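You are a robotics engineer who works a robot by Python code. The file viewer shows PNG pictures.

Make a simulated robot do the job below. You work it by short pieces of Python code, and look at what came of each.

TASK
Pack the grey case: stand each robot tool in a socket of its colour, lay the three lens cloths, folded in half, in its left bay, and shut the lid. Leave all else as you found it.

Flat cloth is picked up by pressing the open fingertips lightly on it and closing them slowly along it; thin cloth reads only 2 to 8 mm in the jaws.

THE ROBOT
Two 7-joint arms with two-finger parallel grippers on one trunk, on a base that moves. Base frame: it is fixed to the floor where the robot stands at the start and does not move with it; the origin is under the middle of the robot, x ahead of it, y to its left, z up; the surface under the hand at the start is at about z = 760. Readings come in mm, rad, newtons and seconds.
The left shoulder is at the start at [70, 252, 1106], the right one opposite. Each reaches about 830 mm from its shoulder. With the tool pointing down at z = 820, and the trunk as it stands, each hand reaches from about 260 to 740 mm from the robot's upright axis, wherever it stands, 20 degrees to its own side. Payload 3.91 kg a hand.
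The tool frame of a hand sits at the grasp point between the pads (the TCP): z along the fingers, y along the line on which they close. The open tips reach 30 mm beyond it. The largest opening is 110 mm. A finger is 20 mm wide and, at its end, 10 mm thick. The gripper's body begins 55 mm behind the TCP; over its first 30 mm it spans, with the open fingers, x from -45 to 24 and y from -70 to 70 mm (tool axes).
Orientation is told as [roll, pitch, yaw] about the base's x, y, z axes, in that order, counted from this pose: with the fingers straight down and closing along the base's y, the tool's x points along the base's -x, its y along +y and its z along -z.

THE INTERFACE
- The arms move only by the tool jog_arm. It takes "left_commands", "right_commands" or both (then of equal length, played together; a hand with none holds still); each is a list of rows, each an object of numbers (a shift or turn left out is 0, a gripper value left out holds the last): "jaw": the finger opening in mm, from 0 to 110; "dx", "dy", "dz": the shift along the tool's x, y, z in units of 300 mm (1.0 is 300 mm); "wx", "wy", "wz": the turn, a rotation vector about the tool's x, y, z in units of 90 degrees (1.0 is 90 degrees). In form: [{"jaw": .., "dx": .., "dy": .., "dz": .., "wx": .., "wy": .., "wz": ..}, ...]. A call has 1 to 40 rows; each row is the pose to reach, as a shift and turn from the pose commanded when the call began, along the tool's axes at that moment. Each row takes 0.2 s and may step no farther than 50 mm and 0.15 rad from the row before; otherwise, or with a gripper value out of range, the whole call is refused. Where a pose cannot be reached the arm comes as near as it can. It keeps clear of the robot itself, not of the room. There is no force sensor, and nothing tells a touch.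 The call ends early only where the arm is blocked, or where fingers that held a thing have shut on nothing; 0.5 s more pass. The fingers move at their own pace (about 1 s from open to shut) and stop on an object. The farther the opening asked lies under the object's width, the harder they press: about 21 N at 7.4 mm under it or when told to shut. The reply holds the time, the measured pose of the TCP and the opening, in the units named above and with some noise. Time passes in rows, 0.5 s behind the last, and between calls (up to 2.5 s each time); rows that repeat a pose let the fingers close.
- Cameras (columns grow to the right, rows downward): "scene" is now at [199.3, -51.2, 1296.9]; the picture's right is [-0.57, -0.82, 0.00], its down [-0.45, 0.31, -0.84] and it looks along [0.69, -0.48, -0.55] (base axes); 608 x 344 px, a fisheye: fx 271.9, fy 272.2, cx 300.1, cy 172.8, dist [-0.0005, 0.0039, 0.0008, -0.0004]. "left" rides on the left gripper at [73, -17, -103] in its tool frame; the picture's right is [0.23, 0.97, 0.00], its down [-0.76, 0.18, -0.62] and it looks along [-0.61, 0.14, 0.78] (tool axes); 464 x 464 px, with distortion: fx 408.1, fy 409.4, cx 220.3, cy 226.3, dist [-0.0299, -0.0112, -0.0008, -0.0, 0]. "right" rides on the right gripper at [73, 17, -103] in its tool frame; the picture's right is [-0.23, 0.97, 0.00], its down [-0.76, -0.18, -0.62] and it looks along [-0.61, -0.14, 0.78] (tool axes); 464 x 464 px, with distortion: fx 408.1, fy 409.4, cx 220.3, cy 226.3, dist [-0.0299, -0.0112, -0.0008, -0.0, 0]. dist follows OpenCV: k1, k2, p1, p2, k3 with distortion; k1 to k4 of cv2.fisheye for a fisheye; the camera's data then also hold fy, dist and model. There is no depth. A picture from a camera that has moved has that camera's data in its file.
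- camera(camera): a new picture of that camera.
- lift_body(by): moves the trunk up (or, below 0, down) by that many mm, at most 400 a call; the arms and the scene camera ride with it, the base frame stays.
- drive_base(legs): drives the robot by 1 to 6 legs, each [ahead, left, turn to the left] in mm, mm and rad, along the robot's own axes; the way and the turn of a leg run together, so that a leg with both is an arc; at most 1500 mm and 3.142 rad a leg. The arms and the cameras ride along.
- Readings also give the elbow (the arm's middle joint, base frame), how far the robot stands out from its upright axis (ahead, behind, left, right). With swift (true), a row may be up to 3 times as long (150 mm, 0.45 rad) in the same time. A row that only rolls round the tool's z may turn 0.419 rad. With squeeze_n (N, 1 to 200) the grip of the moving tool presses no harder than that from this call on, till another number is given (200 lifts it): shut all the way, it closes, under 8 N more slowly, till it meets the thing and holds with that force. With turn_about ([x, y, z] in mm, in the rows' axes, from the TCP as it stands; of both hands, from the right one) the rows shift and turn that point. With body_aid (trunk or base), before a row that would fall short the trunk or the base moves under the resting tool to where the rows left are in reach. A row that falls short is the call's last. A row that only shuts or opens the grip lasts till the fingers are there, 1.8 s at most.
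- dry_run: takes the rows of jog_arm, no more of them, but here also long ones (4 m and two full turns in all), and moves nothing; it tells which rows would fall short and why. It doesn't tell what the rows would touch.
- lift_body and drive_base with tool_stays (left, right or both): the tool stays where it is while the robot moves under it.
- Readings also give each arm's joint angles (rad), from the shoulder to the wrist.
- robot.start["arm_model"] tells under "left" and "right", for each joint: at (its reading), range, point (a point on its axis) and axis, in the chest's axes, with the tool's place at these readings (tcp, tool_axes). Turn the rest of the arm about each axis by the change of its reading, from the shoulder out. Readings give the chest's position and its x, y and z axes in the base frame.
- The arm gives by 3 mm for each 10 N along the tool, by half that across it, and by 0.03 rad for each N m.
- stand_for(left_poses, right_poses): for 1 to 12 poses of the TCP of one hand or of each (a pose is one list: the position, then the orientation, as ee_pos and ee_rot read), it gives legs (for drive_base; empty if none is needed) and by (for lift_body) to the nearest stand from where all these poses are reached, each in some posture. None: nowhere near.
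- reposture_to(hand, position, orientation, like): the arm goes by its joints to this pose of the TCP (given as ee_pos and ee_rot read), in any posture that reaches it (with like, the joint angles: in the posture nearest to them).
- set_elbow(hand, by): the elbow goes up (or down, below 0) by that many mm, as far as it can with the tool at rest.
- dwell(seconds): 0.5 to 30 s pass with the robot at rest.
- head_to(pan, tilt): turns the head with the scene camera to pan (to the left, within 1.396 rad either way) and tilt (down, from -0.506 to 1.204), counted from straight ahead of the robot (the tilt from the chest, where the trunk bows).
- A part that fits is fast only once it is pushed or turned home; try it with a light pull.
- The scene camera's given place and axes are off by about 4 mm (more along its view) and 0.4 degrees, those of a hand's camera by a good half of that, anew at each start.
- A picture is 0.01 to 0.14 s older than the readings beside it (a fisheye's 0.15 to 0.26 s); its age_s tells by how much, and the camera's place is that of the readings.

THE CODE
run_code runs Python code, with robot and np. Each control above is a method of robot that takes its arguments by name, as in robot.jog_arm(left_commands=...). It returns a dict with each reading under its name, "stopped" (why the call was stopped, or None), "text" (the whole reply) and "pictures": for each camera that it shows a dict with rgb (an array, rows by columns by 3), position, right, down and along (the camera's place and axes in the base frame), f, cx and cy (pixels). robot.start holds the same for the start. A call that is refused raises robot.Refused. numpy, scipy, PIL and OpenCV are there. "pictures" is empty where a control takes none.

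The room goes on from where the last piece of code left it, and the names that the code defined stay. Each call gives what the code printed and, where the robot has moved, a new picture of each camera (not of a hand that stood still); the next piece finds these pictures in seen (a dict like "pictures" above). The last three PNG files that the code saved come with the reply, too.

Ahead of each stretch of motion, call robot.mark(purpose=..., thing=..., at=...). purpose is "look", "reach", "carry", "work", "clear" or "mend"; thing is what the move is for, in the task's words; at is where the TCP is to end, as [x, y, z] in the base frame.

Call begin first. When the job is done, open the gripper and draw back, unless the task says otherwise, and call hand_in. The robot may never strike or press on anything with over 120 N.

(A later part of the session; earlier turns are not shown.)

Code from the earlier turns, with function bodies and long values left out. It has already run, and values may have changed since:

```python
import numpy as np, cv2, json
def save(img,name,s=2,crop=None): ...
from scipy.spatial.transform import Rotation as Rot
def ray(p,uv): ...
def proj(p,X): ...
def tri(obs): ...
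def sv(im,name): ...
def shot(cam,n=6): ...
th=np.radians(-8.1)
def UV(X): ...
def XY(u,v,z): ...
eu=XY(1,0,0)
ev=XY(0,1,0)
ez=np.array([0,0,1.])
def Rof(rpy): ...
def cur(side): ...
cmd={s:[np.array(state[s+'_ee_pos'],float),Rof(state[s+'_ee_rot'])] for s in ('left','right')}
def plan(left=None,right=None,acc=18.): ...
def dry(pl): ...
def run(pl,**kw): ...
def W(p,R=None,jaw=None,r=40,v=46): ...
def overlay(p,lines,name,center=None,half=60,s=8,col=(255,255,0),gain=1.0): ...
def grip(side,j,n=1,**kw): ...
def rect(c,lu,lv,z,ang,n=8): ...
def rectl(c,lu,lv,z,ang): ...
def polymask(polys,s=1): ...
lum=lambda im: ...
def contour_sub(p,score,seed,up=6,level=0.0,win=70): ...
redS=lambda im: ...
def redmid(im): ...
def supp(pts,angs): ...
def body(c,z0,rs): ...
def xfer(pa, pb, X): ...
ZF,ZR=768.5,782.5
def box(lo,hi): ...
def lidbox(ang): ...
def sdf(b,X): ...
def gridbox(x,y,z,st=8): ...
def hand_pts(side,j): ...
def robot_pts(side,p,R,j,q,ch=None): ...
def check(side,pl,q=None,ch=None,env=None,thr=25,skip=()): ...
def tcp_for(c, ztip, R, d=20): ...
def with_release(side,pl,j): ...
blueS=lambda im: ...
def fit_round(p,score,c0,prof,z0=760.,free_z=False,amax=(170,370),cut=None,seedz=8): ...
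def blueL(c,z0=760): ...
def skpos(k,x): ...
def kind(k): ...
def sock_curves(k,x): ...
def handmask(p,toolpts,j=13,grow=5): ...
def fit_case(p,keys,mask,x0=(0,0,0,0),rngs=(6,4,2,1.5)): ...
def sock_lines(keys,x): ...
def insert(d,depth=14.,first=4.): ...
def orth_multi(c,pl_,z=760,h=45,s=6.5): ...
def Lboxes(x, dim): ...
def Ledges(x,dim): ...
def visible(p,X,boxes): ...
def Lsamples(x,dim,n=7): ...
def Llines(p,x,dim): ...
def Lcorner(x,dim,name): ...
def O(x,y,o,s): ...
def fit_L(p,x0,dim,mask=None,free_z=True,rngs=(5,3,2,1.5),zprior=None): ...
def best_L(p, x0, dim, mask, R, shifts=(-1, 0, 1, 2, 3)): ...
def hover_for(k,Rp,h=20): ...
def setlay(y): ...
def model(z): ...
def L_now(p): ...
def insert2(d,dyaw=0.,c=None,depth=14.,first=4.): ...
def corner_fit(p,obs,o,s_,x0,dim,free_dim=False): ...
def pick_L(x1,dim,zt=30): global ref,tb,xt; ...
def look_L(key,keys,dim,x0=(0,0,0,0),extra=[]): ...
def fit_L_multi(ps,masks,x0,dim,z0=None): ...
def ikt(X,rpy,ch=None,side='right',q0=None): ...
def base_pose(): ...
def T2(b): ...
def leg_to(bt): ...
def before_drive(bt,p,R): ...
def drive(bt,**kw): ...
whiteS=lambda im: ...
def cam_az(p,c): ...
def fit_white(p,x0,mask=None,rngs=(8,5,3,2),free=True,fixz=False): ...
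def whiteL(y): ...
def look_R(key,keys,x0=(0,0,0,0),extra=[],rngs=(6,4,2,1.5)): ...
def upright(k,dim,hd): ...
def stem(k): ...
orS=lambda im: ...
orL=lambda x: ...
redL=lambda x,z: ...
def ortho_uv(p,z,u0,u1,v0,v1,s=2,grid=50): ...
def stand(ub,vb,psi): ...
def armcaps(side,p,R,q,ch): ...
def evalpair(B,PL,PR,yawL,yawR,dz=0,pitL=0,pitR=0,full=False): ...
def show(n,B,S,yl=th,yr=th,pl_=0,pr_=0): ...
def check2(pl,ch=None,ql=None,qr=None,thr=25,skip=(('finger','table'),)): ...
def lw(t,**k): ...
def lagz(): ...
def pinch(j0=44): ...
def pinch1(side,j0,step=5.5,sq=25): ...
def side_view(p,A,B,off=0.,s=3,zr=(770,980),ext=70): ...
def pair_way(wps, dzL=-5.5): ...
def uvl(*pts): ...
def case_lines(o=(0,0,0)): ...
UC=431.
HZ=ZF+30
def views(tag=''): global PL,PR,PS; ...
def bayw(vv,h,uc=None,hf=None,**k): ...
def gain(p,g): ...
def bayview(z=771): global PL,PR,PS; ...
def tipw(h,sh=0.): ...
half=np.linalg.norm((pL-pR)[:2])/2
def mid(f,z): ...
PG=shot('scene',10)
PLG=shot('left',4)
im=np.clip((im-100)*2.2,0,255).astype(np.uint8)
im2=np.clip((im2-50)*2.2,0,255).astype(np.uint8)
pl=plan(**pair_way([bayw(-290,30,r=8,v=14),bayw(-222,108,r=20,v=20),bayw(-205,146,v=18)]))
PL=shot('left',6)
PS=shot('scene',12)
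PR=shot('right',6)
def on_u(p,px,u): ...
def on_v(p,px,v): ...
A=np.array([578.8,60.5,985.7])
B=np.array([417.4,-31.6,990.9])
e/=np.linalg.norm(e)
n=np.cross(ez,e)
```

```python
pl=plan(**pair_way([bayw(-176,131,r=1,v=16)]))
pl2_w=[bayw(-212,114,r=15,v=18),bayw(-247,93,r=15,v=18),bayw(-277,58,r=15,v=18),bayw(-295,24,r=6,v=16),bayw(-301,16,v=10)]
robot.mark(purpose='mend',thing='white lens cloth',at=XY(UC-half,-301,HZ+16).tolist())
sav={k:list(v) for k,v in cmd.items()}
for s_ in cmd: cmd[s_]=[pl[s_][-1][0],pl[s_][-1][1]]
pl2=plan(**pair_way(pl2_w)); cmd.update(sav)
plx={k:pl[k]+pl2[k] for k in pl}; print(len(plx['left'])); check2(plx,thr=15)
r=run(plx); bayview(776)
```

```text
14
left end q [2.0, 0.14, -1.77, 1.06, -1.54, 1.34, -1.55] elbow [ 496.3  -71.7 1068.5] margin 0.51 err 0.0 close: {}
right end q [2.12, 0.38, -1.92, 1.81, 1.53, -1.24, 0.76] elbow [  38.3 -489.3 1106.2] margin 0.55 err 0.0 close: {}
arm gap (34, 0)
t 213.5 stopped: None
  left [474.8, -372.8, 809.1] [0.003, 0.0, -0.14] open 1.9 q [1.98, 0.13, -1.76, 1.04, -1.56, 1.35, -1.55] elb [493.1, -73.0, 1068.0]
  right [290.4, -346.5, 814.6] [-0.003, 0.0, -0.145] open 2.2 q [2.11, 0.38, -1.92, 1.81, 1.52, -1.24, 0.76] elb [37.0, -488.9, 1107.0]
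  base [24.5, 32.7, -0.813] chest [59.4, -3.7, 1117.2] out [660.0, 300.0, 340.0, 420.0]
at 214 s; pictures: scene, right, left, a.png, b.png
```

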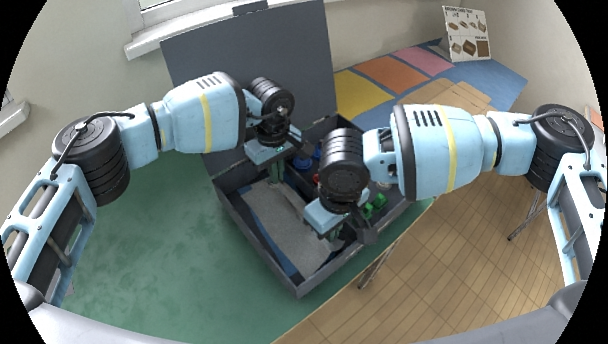

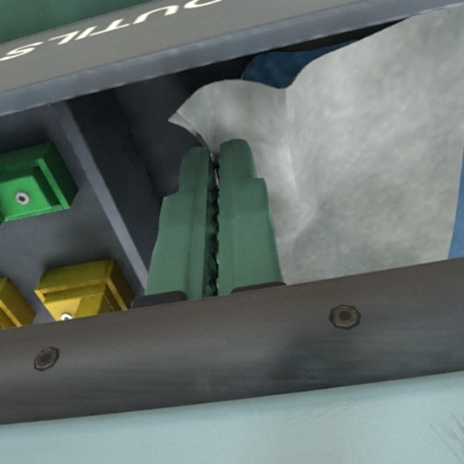

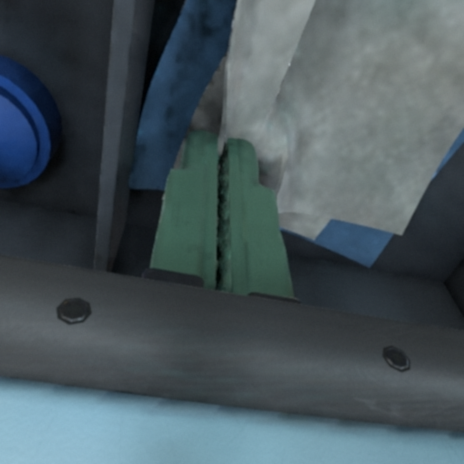

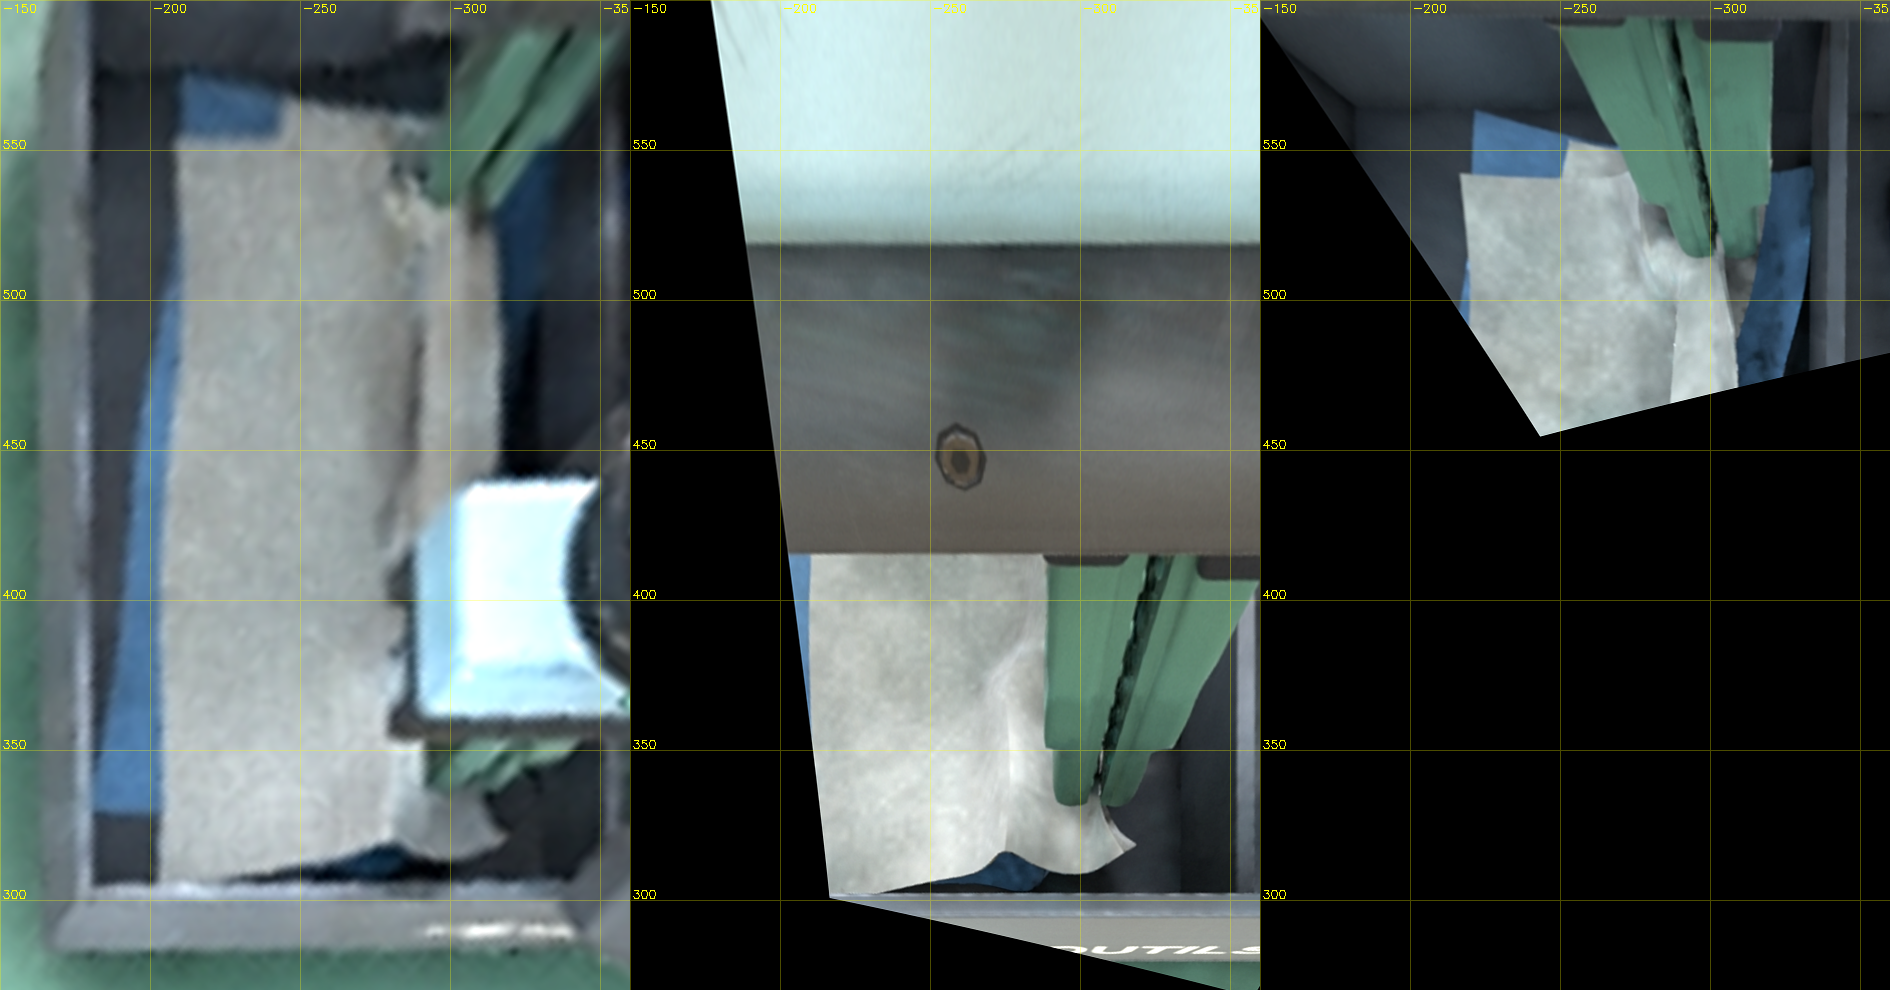

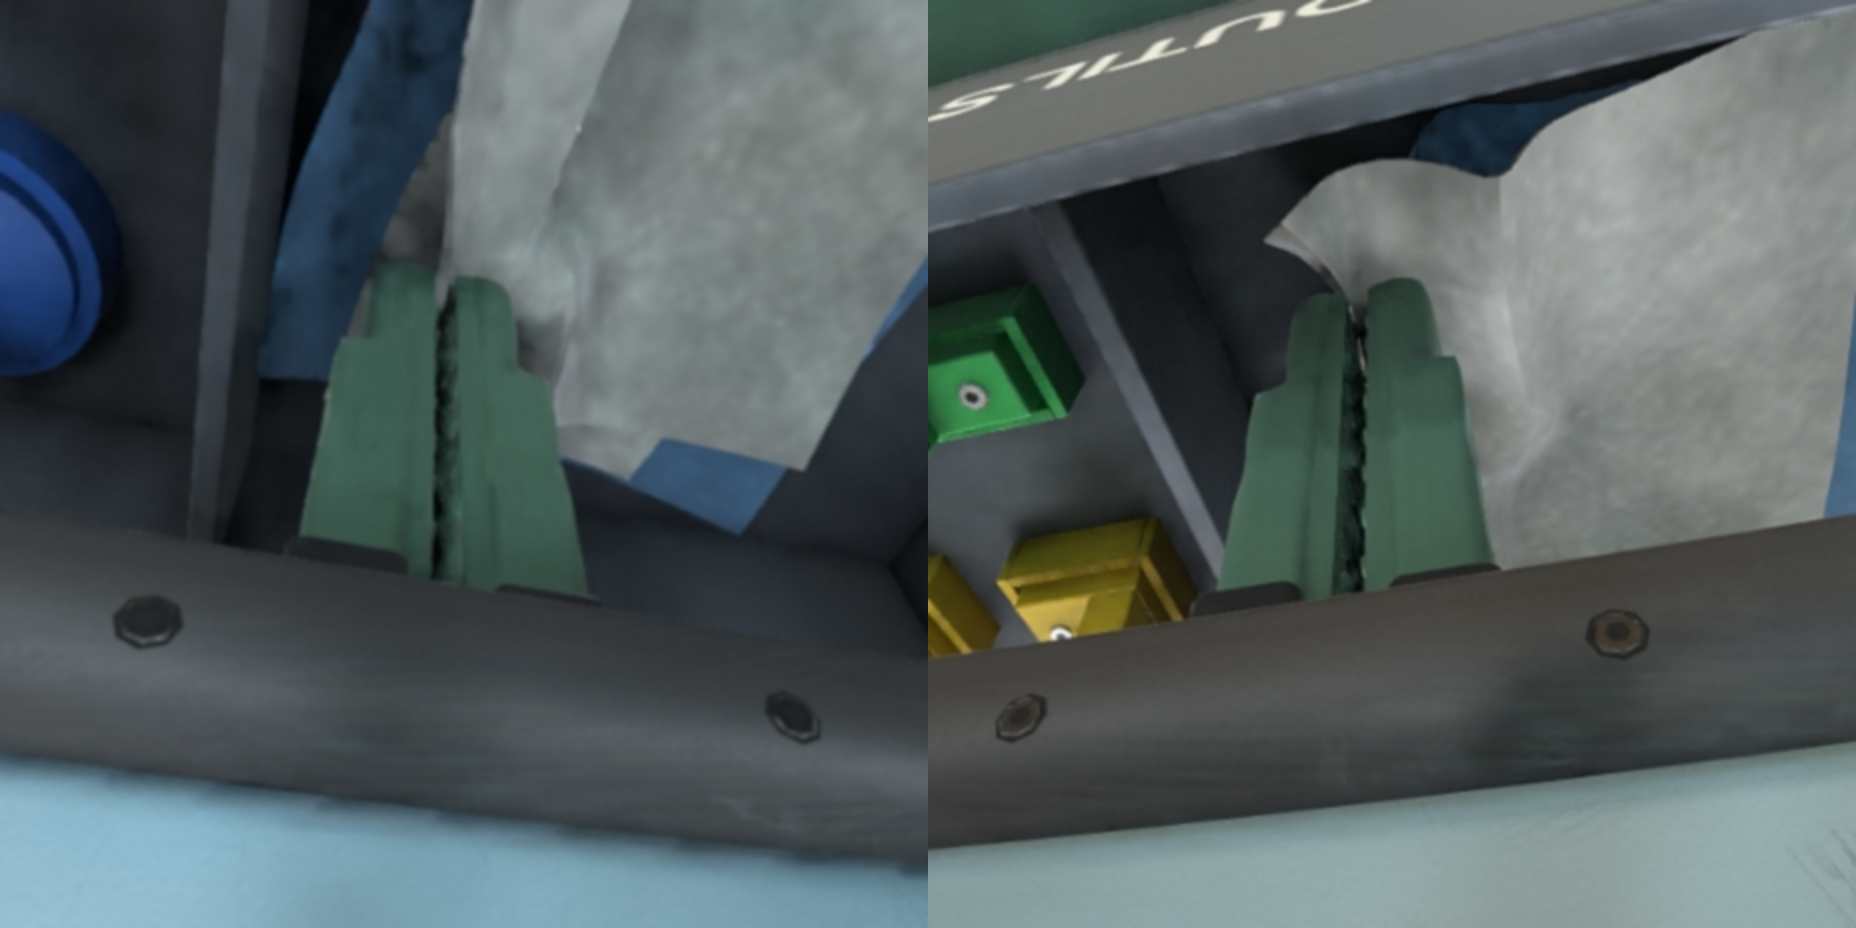

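```python
robot.mark(purpose='mend',thing='white lens cloth',at=XY(494,-303,HZ+8-5.5).tolist())
r=grip('left',16)
PL=shot('left',8); PS=shot('scene',12)
im=np.clip((PL['rgb'].astype(float)-20)*1.6,0,255).astype(np.uint8); save(im,'a.png',4,crop=(100,0,420,300))
overlay(PS,[],'b.png',center=XY(480,-280,790),half=45,s=11,gain=1.7)
sv(ortho_uv(gain(PL,1.4),783,440,580,-350,-190,s=6,grid=20),'c.png')
```

```text
t 214.1 stopped: None
  left [475.7, -372.0, 809.1] [0.004, 0.0, -0.141] open 16.1 q [1.98, 0.14, -1.76, 1.05, -1.56, 1.35, -1.55] elb [494.1, -72.0, 1068.0]
  base [24.5, 32.7, -0.813] chest [59.6, -3.6, 1117.2] out [660.0, 300.0, 340.0, 420.0]
b.png origin 238 151 scale 11
at 214 s; pictures: scene, left, a.png, b.png, c.png
```

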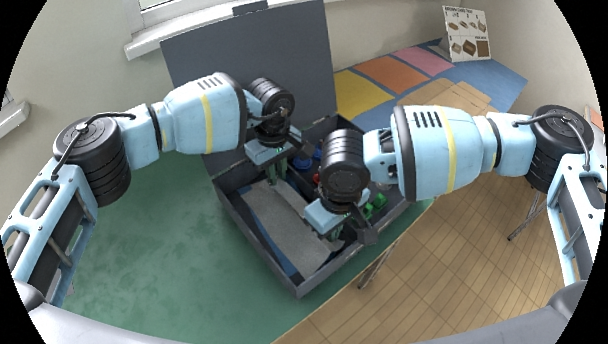

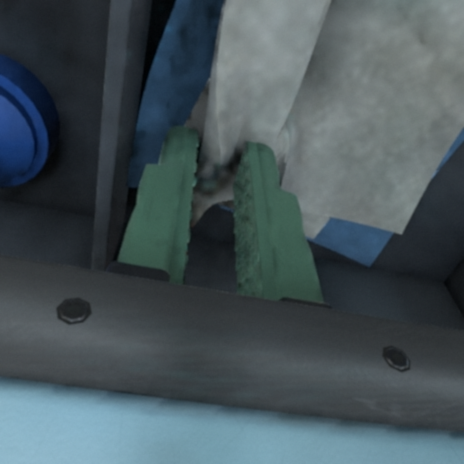

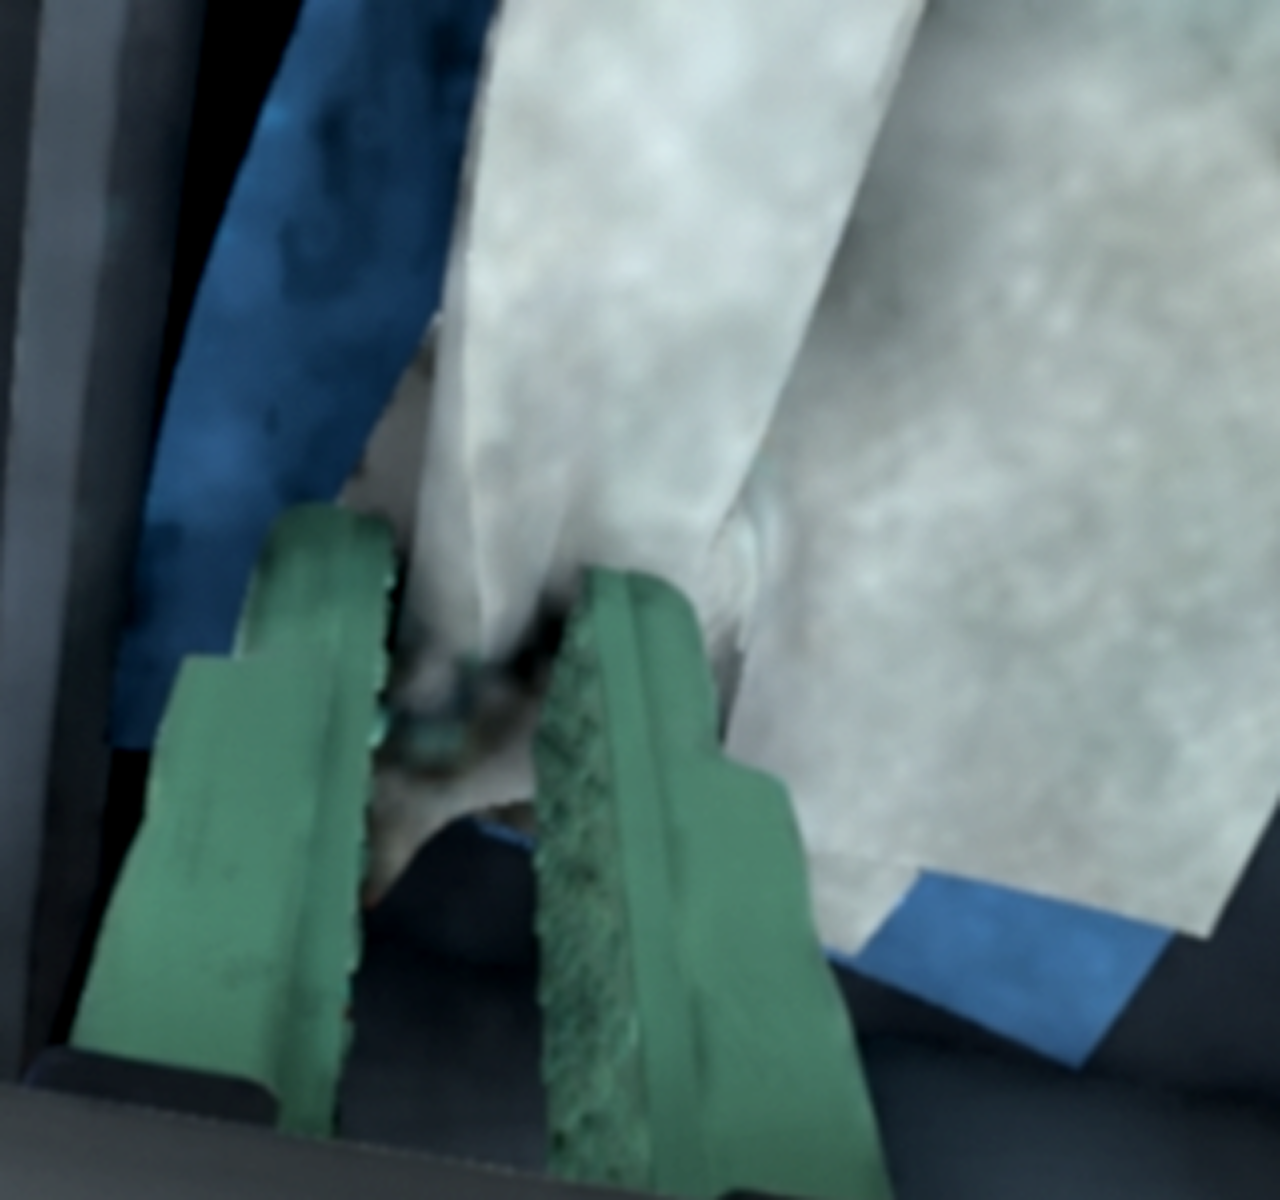

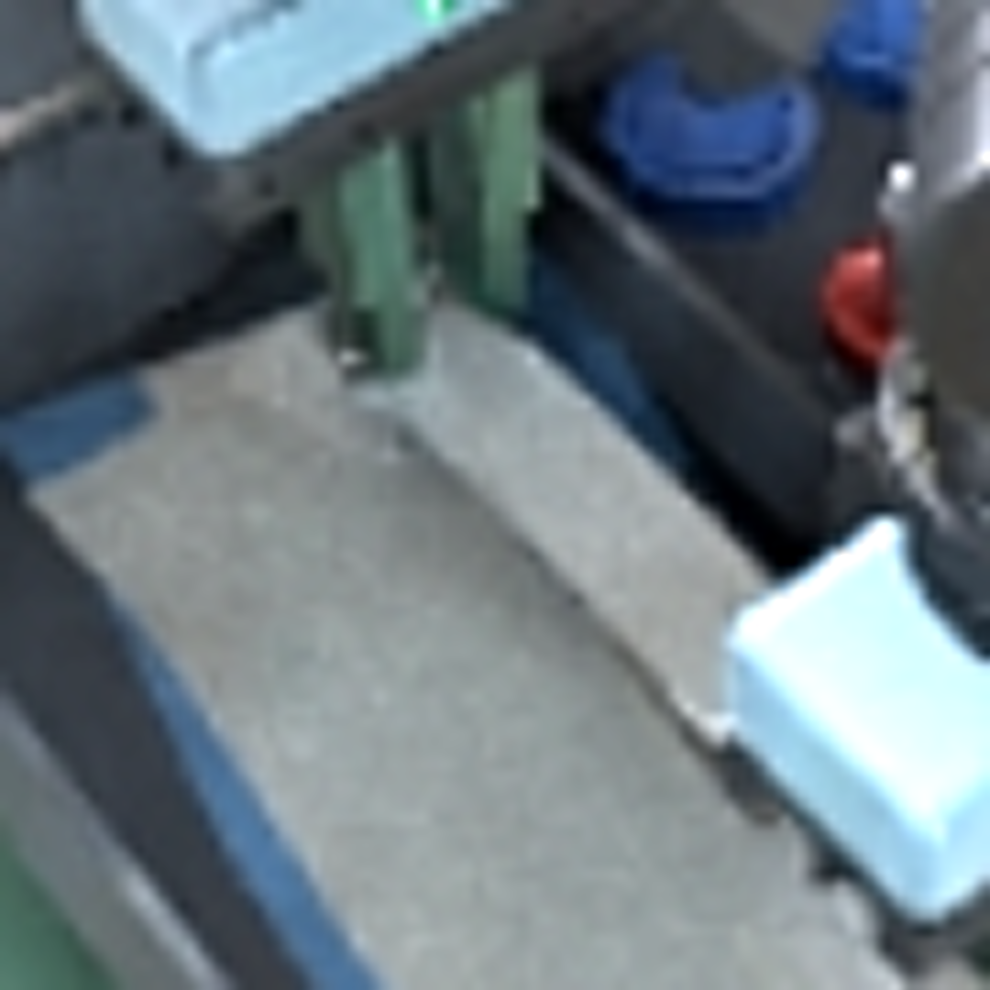

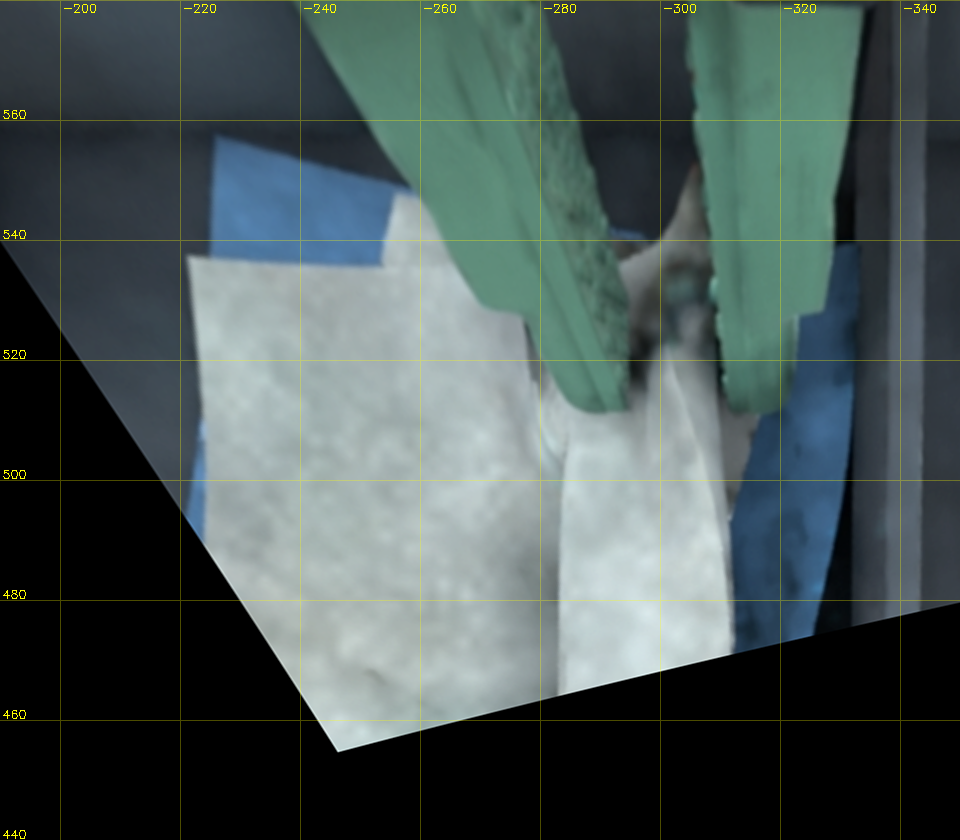

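```python
pL,RL=cur('left')
def tipl(y0,y1,z=30): return np.array([pL+RL@np.array(q) for q in ((10,y0,z),(10,y1,z),(-10,y1,z),(-10,y0,z),(10,y0,z),(10,y0,0))])
overlay(PS,[tipl(8,18),tipl(-8,-18)],'a.png',center=XY(500,-295,790),half=25,s=20,gain=1.7)
overlay(PL,[tipl(8,18),tipl(-8,-18)],'b.png',center=(230,130),half=130,s=4,gain=1.4)
print(UV(pL),proj(PS,pL+RL@[10,13,30]),proj(PL,pL+RL@[10,13,30]))
```

```text
a.png origin 258 163 scale 20
b.png origin 100 0 scale 4
[ 523.4 -301.3  809.1] [277.7 188.8] [261.6 144. ]
at 214 s; pictures: a.png, b.png
```

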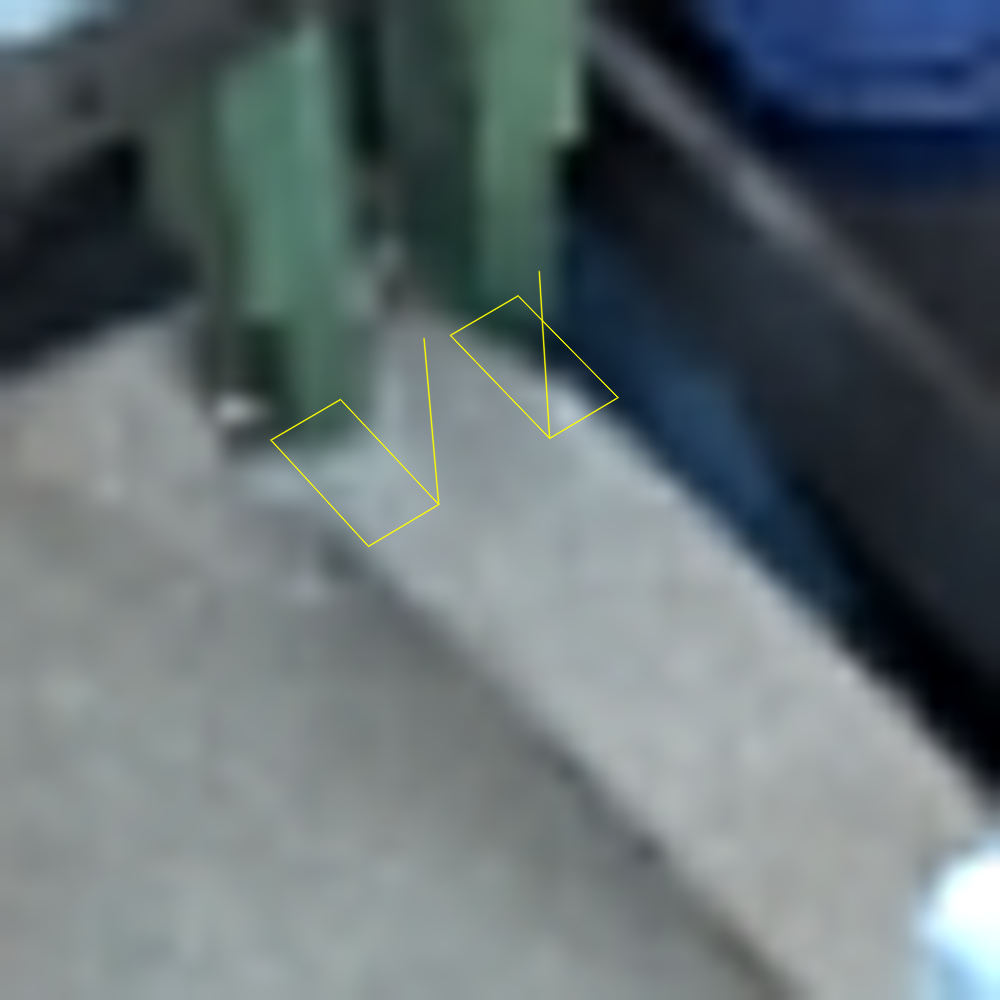

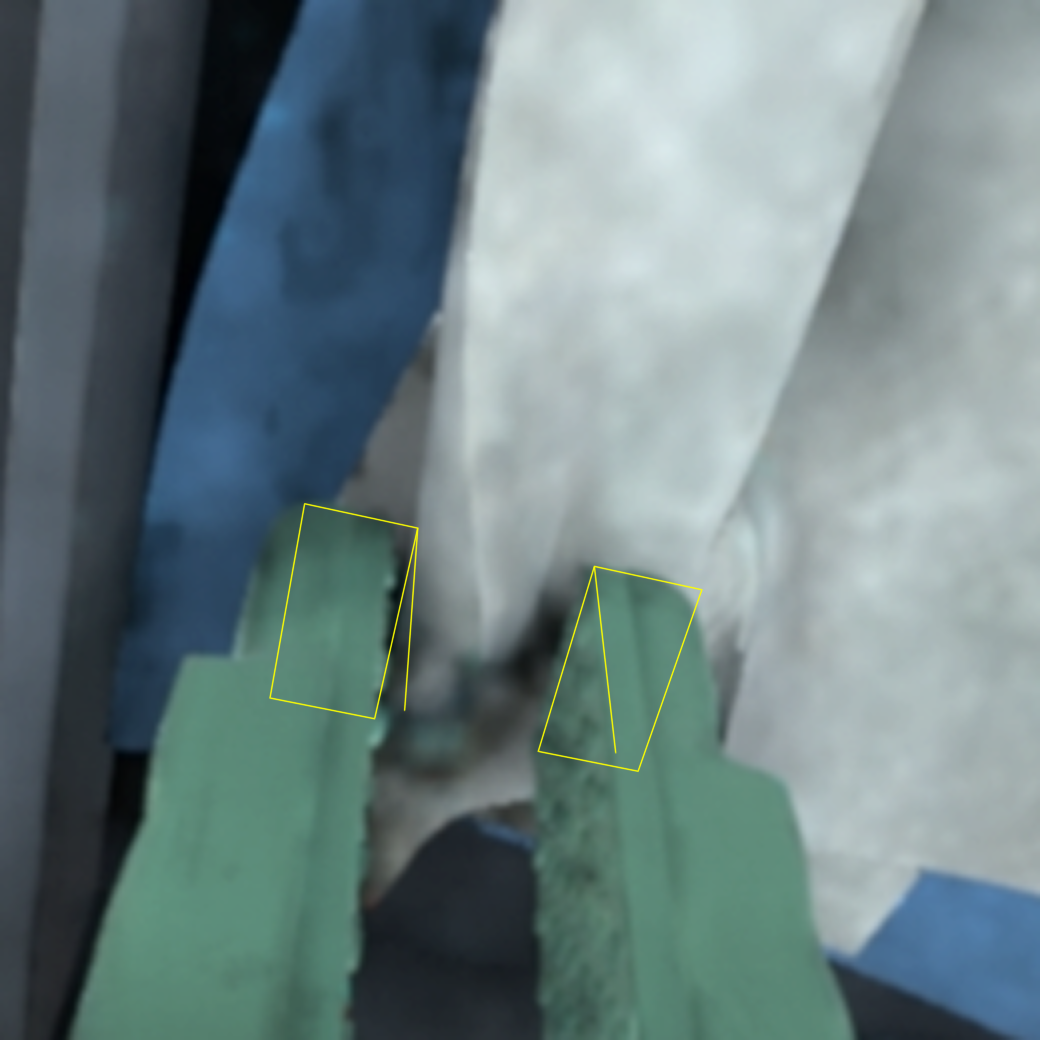

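```python
off=np.array([3.3,3.6])
def line3(pa,a0,a1,pb,b0,b1):
    n=np.cross(ray(pb,b0),ray(pb,b1)); o=np.array(pb['position']); out=[]
    for a in (a0,a1):
        d=ray(pa,a); oa=np.array(pa['position']); out.append(UV(oa+d*((o-oa)@n)/(d@n)))
    return out
print('tips z',pL[2]-30,'floor',ZF-5.5)
print('band edge',line3(PL,(277.5,136),(330,0),PS,np.array((275,190.5))+off,np.array((297.5,212))+off))
print('crest',line3(PL,(210,79),(223,0),PS,np.array((286.5,182))+off,np.array((304,199))+off))
print('apex',line3(PL,(221,162),(216,100),PS,np.array((278,178.5))+off,np.array((286.5,182))+off))
print('top corner',tri([(PL,(401.5,234.5)),(PS,np.array((240.5,195.5))+off)]),)
X,e=tri([(PL,(401.5,234.5)),(PS,np.array((240.5,195.5))+off)]); print(UV(X))
X,e=tri([(PL,(314,239)),(PS,np.array((250,184.8))+off)]); print(UV(X),e)
```

```text
tips z 779.1 floor 763.0
band edge [array([ 511.6, -282.1,  773.4]), array([ 464.6, -282.2,  779.5])]
crest [array([ 491.7, -311.5,  788.8]), array([ 470.5, -312.6,  787.6])]
apex [array([ 518.4, -301.9,  788.7]), array([ 496. , -308.7,  793.1])]
top corner (array([ 509.4, -286.5,  770.3]), [array([ 0.5, -2.7]), array([-0.3, -0.4])])
[ 544.7 -211.9  770.3]
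[ 559.6 -247.6  766.7] [array([ 0.3, -1.3]), array([-0.1, -0.2])]
at 214 s; pictures: none, as the robot has not moved
```

```python
Rp=Rof((0,0,th))@Rot.from_rotvec([0,0.06,0]).as_matrix()
tgt=XY(505,-301,777)-30*Rp[:,2]; print(UV(tgt),UV(Rp[:,2]))
pl=plan(left=[W(tgt,Rp,jaw=26,v=8)])
plb=dict(left=pl['left'],right=[(cmd['right'][0],cmd['right'][1],0)]*len(pl['left'])); check2(plb,thr=15); dry(pl)
```

```text
[ 506.8 -301.   806.9] [-0.1 -0.  -1. ]
left end q [1.96, 0.14, -1.74, 1.07, -1.52, 1.35, -1.54] elbow [ 495.1  -70.7 1063.5] margin 0.54 err 0.0 close: {('finger', 'div'): (5, 2)}
right end q [2.11, 0.38, -1.92, 1.8, 1.52, -1.24, 0.76] elbow [  38.3 -488.5 1107.1] margin 0.65 err 0.0 close: {}
arm gap (22, 2)
3 rows; dry: every row is in reach
at 214 s; pictures: scene
```

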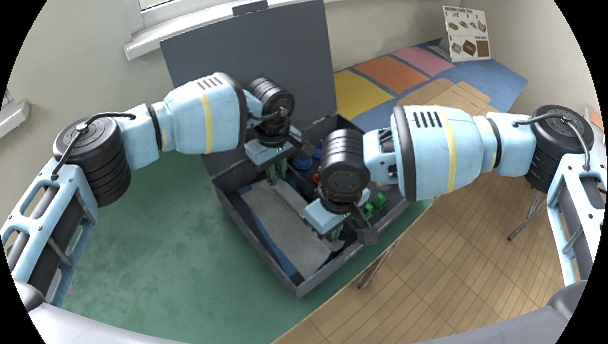

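```python
tgt=XY(504,-301,807)
pl=plan(left=[W(tgt,Rof((0,0,th)),jaw=26,v=7)])
ok=dry(pl)
if ok:
    robot.mark(purpose='mend',thing='white lens cloth',at=tgt.tolist())
    r=run(pl)
    PL=shot('left',8); PS=shot('scene',12)
    im=np.clip((PL['rgb'].astype(float)-20)*1.6,0,255).astype(np.uint8); save(im,'a.png',3,crop=(80,0,440,320))
    overlay(PS,[],'b.png',center=XY(480,-280,790),half=45,s=11,gain=1.7); print(UV(cur('left')[0]))
```

```text
4 rows; dry: every row is in reach
t 215.4 stopped: None
  left [454.9, -369.0, 807.2] [0.004, 0.0, -0.141] open 26.0 q [1.98, 0.14, -1.77, 1.12, -1.57, 1.34, -1.48] elb [494.1, -72.0, 1068.0]
  base [24.5, 32.7, -0.813] chest [59.6, -3.6, 1117.2] out [640.0, 300.0, 340.0, 420.0]
b.png origin 238 151 scale 11
[ 502.4 -301.2  807.2]
at 215 s; pictures: scene, left, a.png, b.png
```

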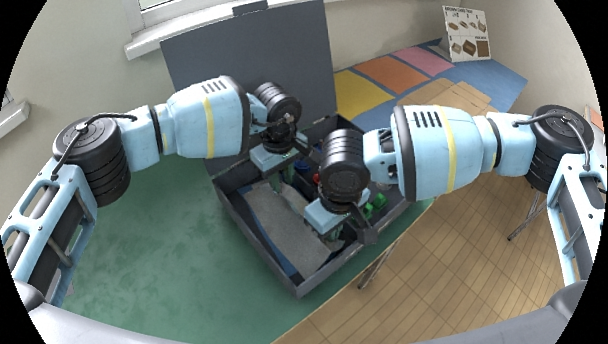

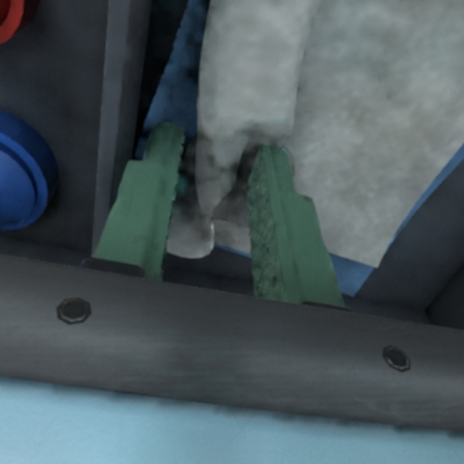

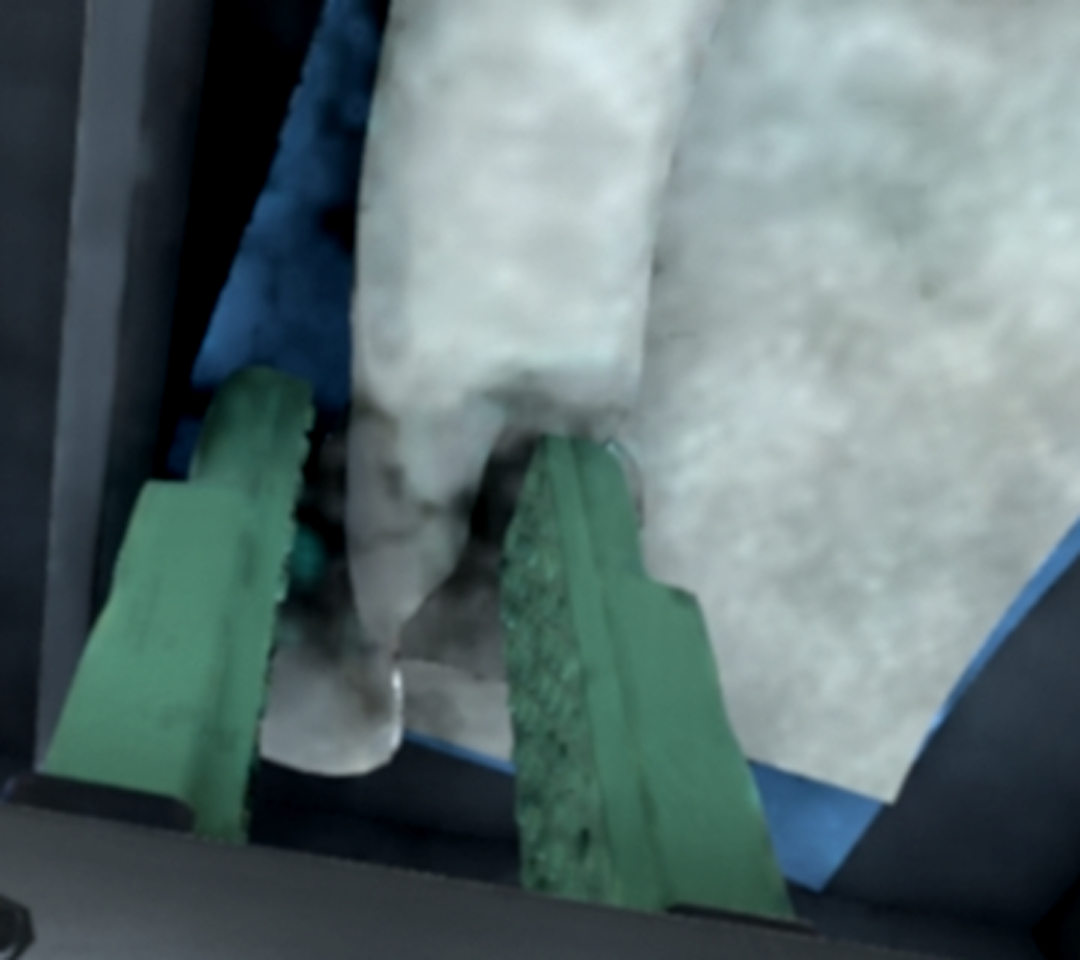

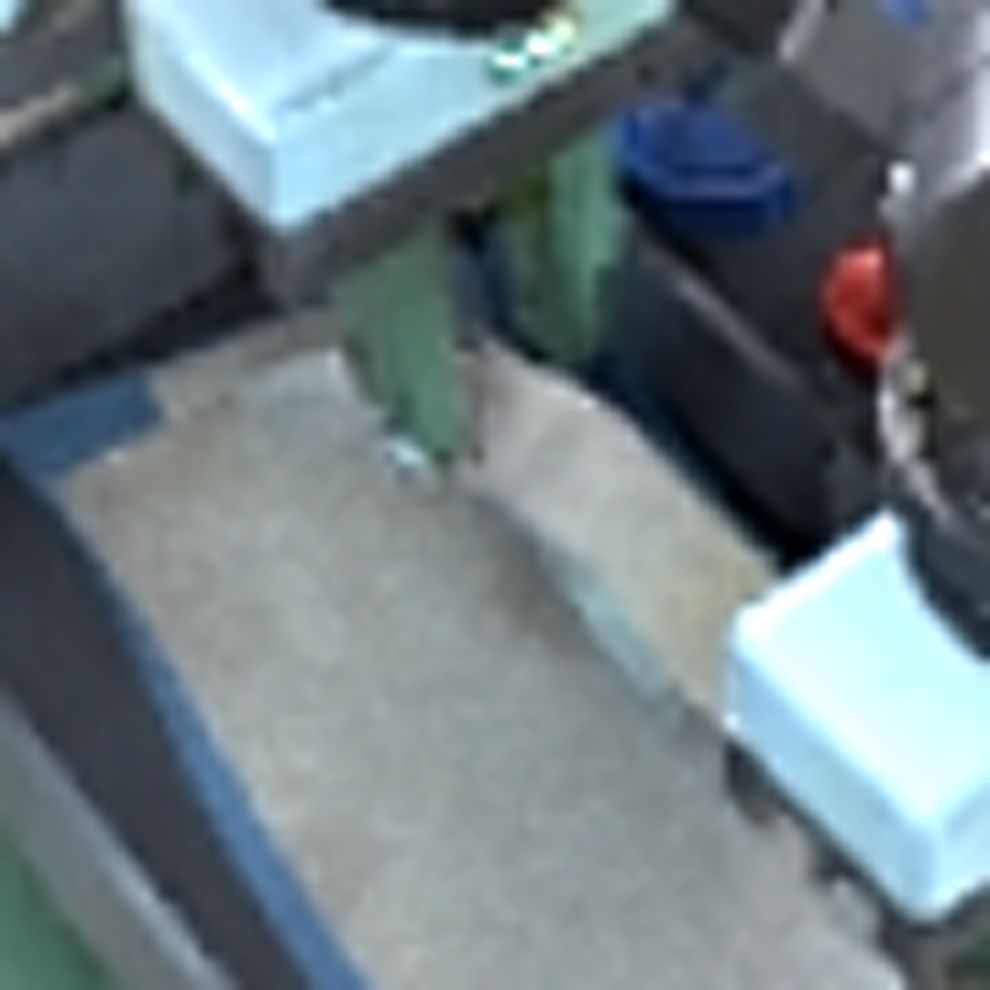

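```python
pL,RL=cmd['left']
pl=dict(left=[(pL+[0,0,dz],RL,float(j)) for dz,j in ((1,20),(2,14),(2.5,0),(3,0),(3.2,0))])
r=run(pl,squeeze_n=25)
PL=shot('left',6); im=np.clip((PL['rgb'].astype(float)-20)*1.6,0,255).astype(np.uint8); save(im,'a.png',3,crop=(80,0,440,320))
```

```text
t 222.1 stopped: None
  left [454.7, -369.2, 809.9] [0.004, 0.0, -0.141] open 1.9 q [1.98, 0.14, -1.76, 1.12, -1.57, 1.35, -1.48] elb [495.0, -72.1, 1068.9]
  base [24.5, 32.7, -0.813] chest [59.5, -3.6, 1117.2] out [640.0, 300.0, 340.0, 420.0]
at 222 s; pictures: scene, left, a.png
```

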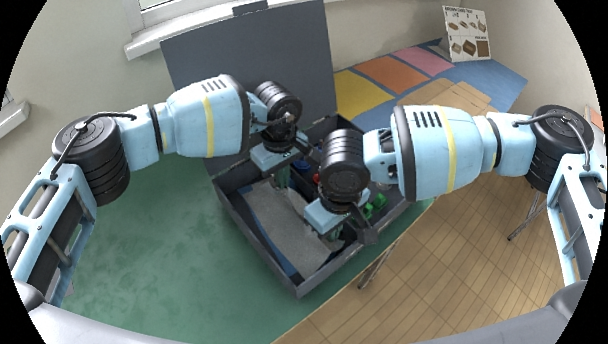

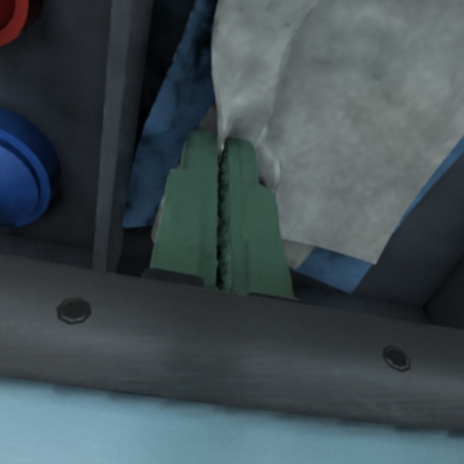

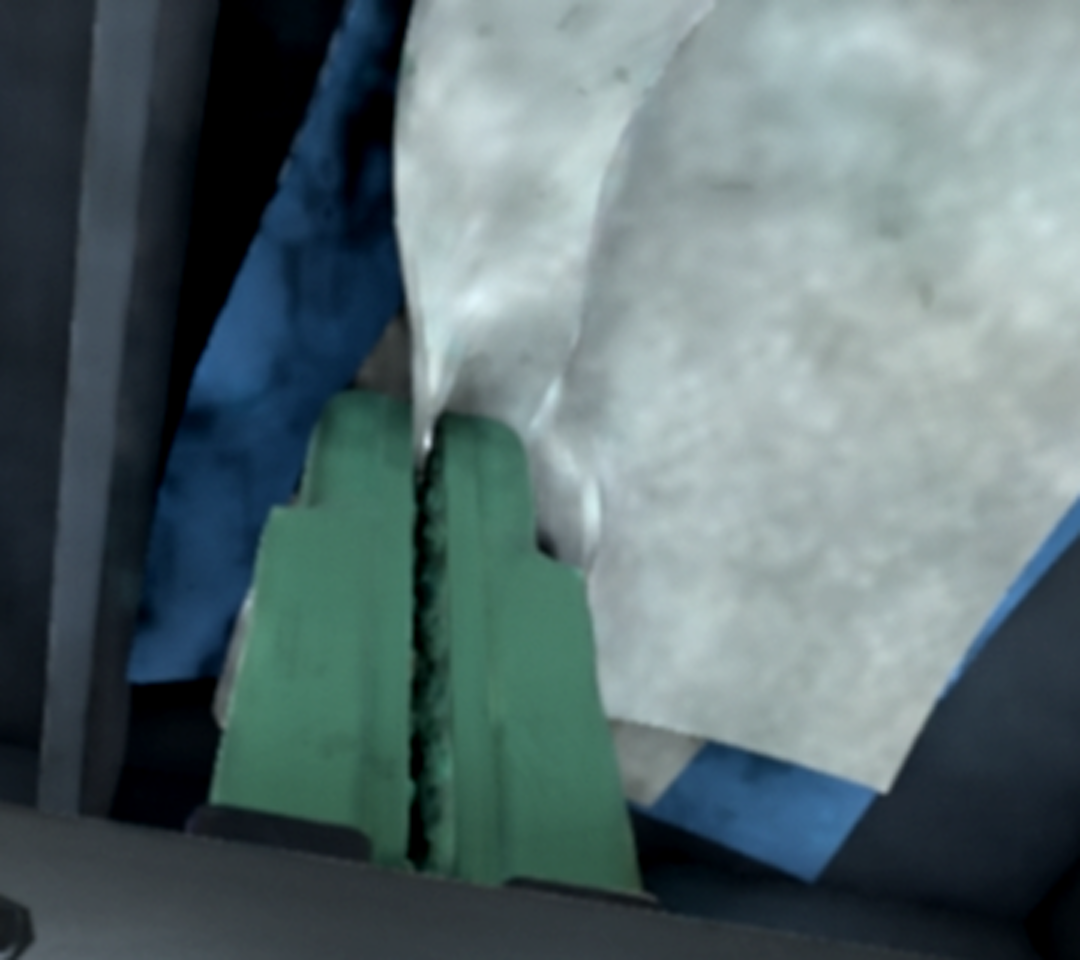

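```python
uL=UV(cmd['left'][0])[0]; uR=UV(cmd['right'][0])[0]; UC2=(uL+uR)/2; h2=(uL-uR)/2; print(uL,uR)
def bw(vv,h,**k): return bayw(vv,h,uc=UC2,hf=h2,**k)
pl=plan(**pair_way([bw(-292,34,r=8,v=14),bw(-222,108,r=20,v=24),bw(-200,140,v=24)]))
print(len(pl['left'])); check2(pl,thr=15)
robot.mark(purpose='mend',thing='white lens cloth',at=pl['right'][-1][0].tolist())
r=run(pl)
PL=shot('left',6); PS=shot('scene',12); PR=shot('right',6)
overlay(PS,[],'a.png',center=XY(431,-205,830),half=75,s=7,gain=1.5)
sv(np.hstack([cv2.resize(PL['rgb'],None,fx=2,fy=2),cv2.resize(PR['rgb'],None,fx=2,fy=2)]),'b.png')
```

```text
504.0 337.732307308479
9
left end q [2.2, 0.49, -1.69, 1.65, -1.47, 1.5, -1.32] elbow [ 559.9   25.9 1141.6] margin 0.51 err 0.0 close: {}
right end q [2.3, 0.21, -1.73, 1.9, 1.74, -1.4, 0.99] elbow [  82.6 -453.  1175.9] margin 0.61 err 0.0 close: {}
arm gap (13, 0)
t 224.5 stopped: None
  left [469.6, -269.1, 933.4] [0.004, 0.002, -0.138] open 1.9 q [2.22, 0.49, -1.7, 1.65, -1.45, 1.5, -1.32] elb [559.1, 25.0, 1144.0]
  right [304.4, -245.8, 938.8] [-0.003, 0.0, -0.143] open 2.2 q [2.31, 0.22, -1.72, 1.91, 1.74, -1.4, 0.99] elb [80.9, -453.9, 1175.2]
  base [24.5, 32.7, -0.813] chest [59.6, -3.7, 1115.5] out [580.0, 300.0, 450.0, 350.0]
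a.png origin 190 145 scale 7
at 225 s; pictures: scene, right, left, a.png, b.png
```

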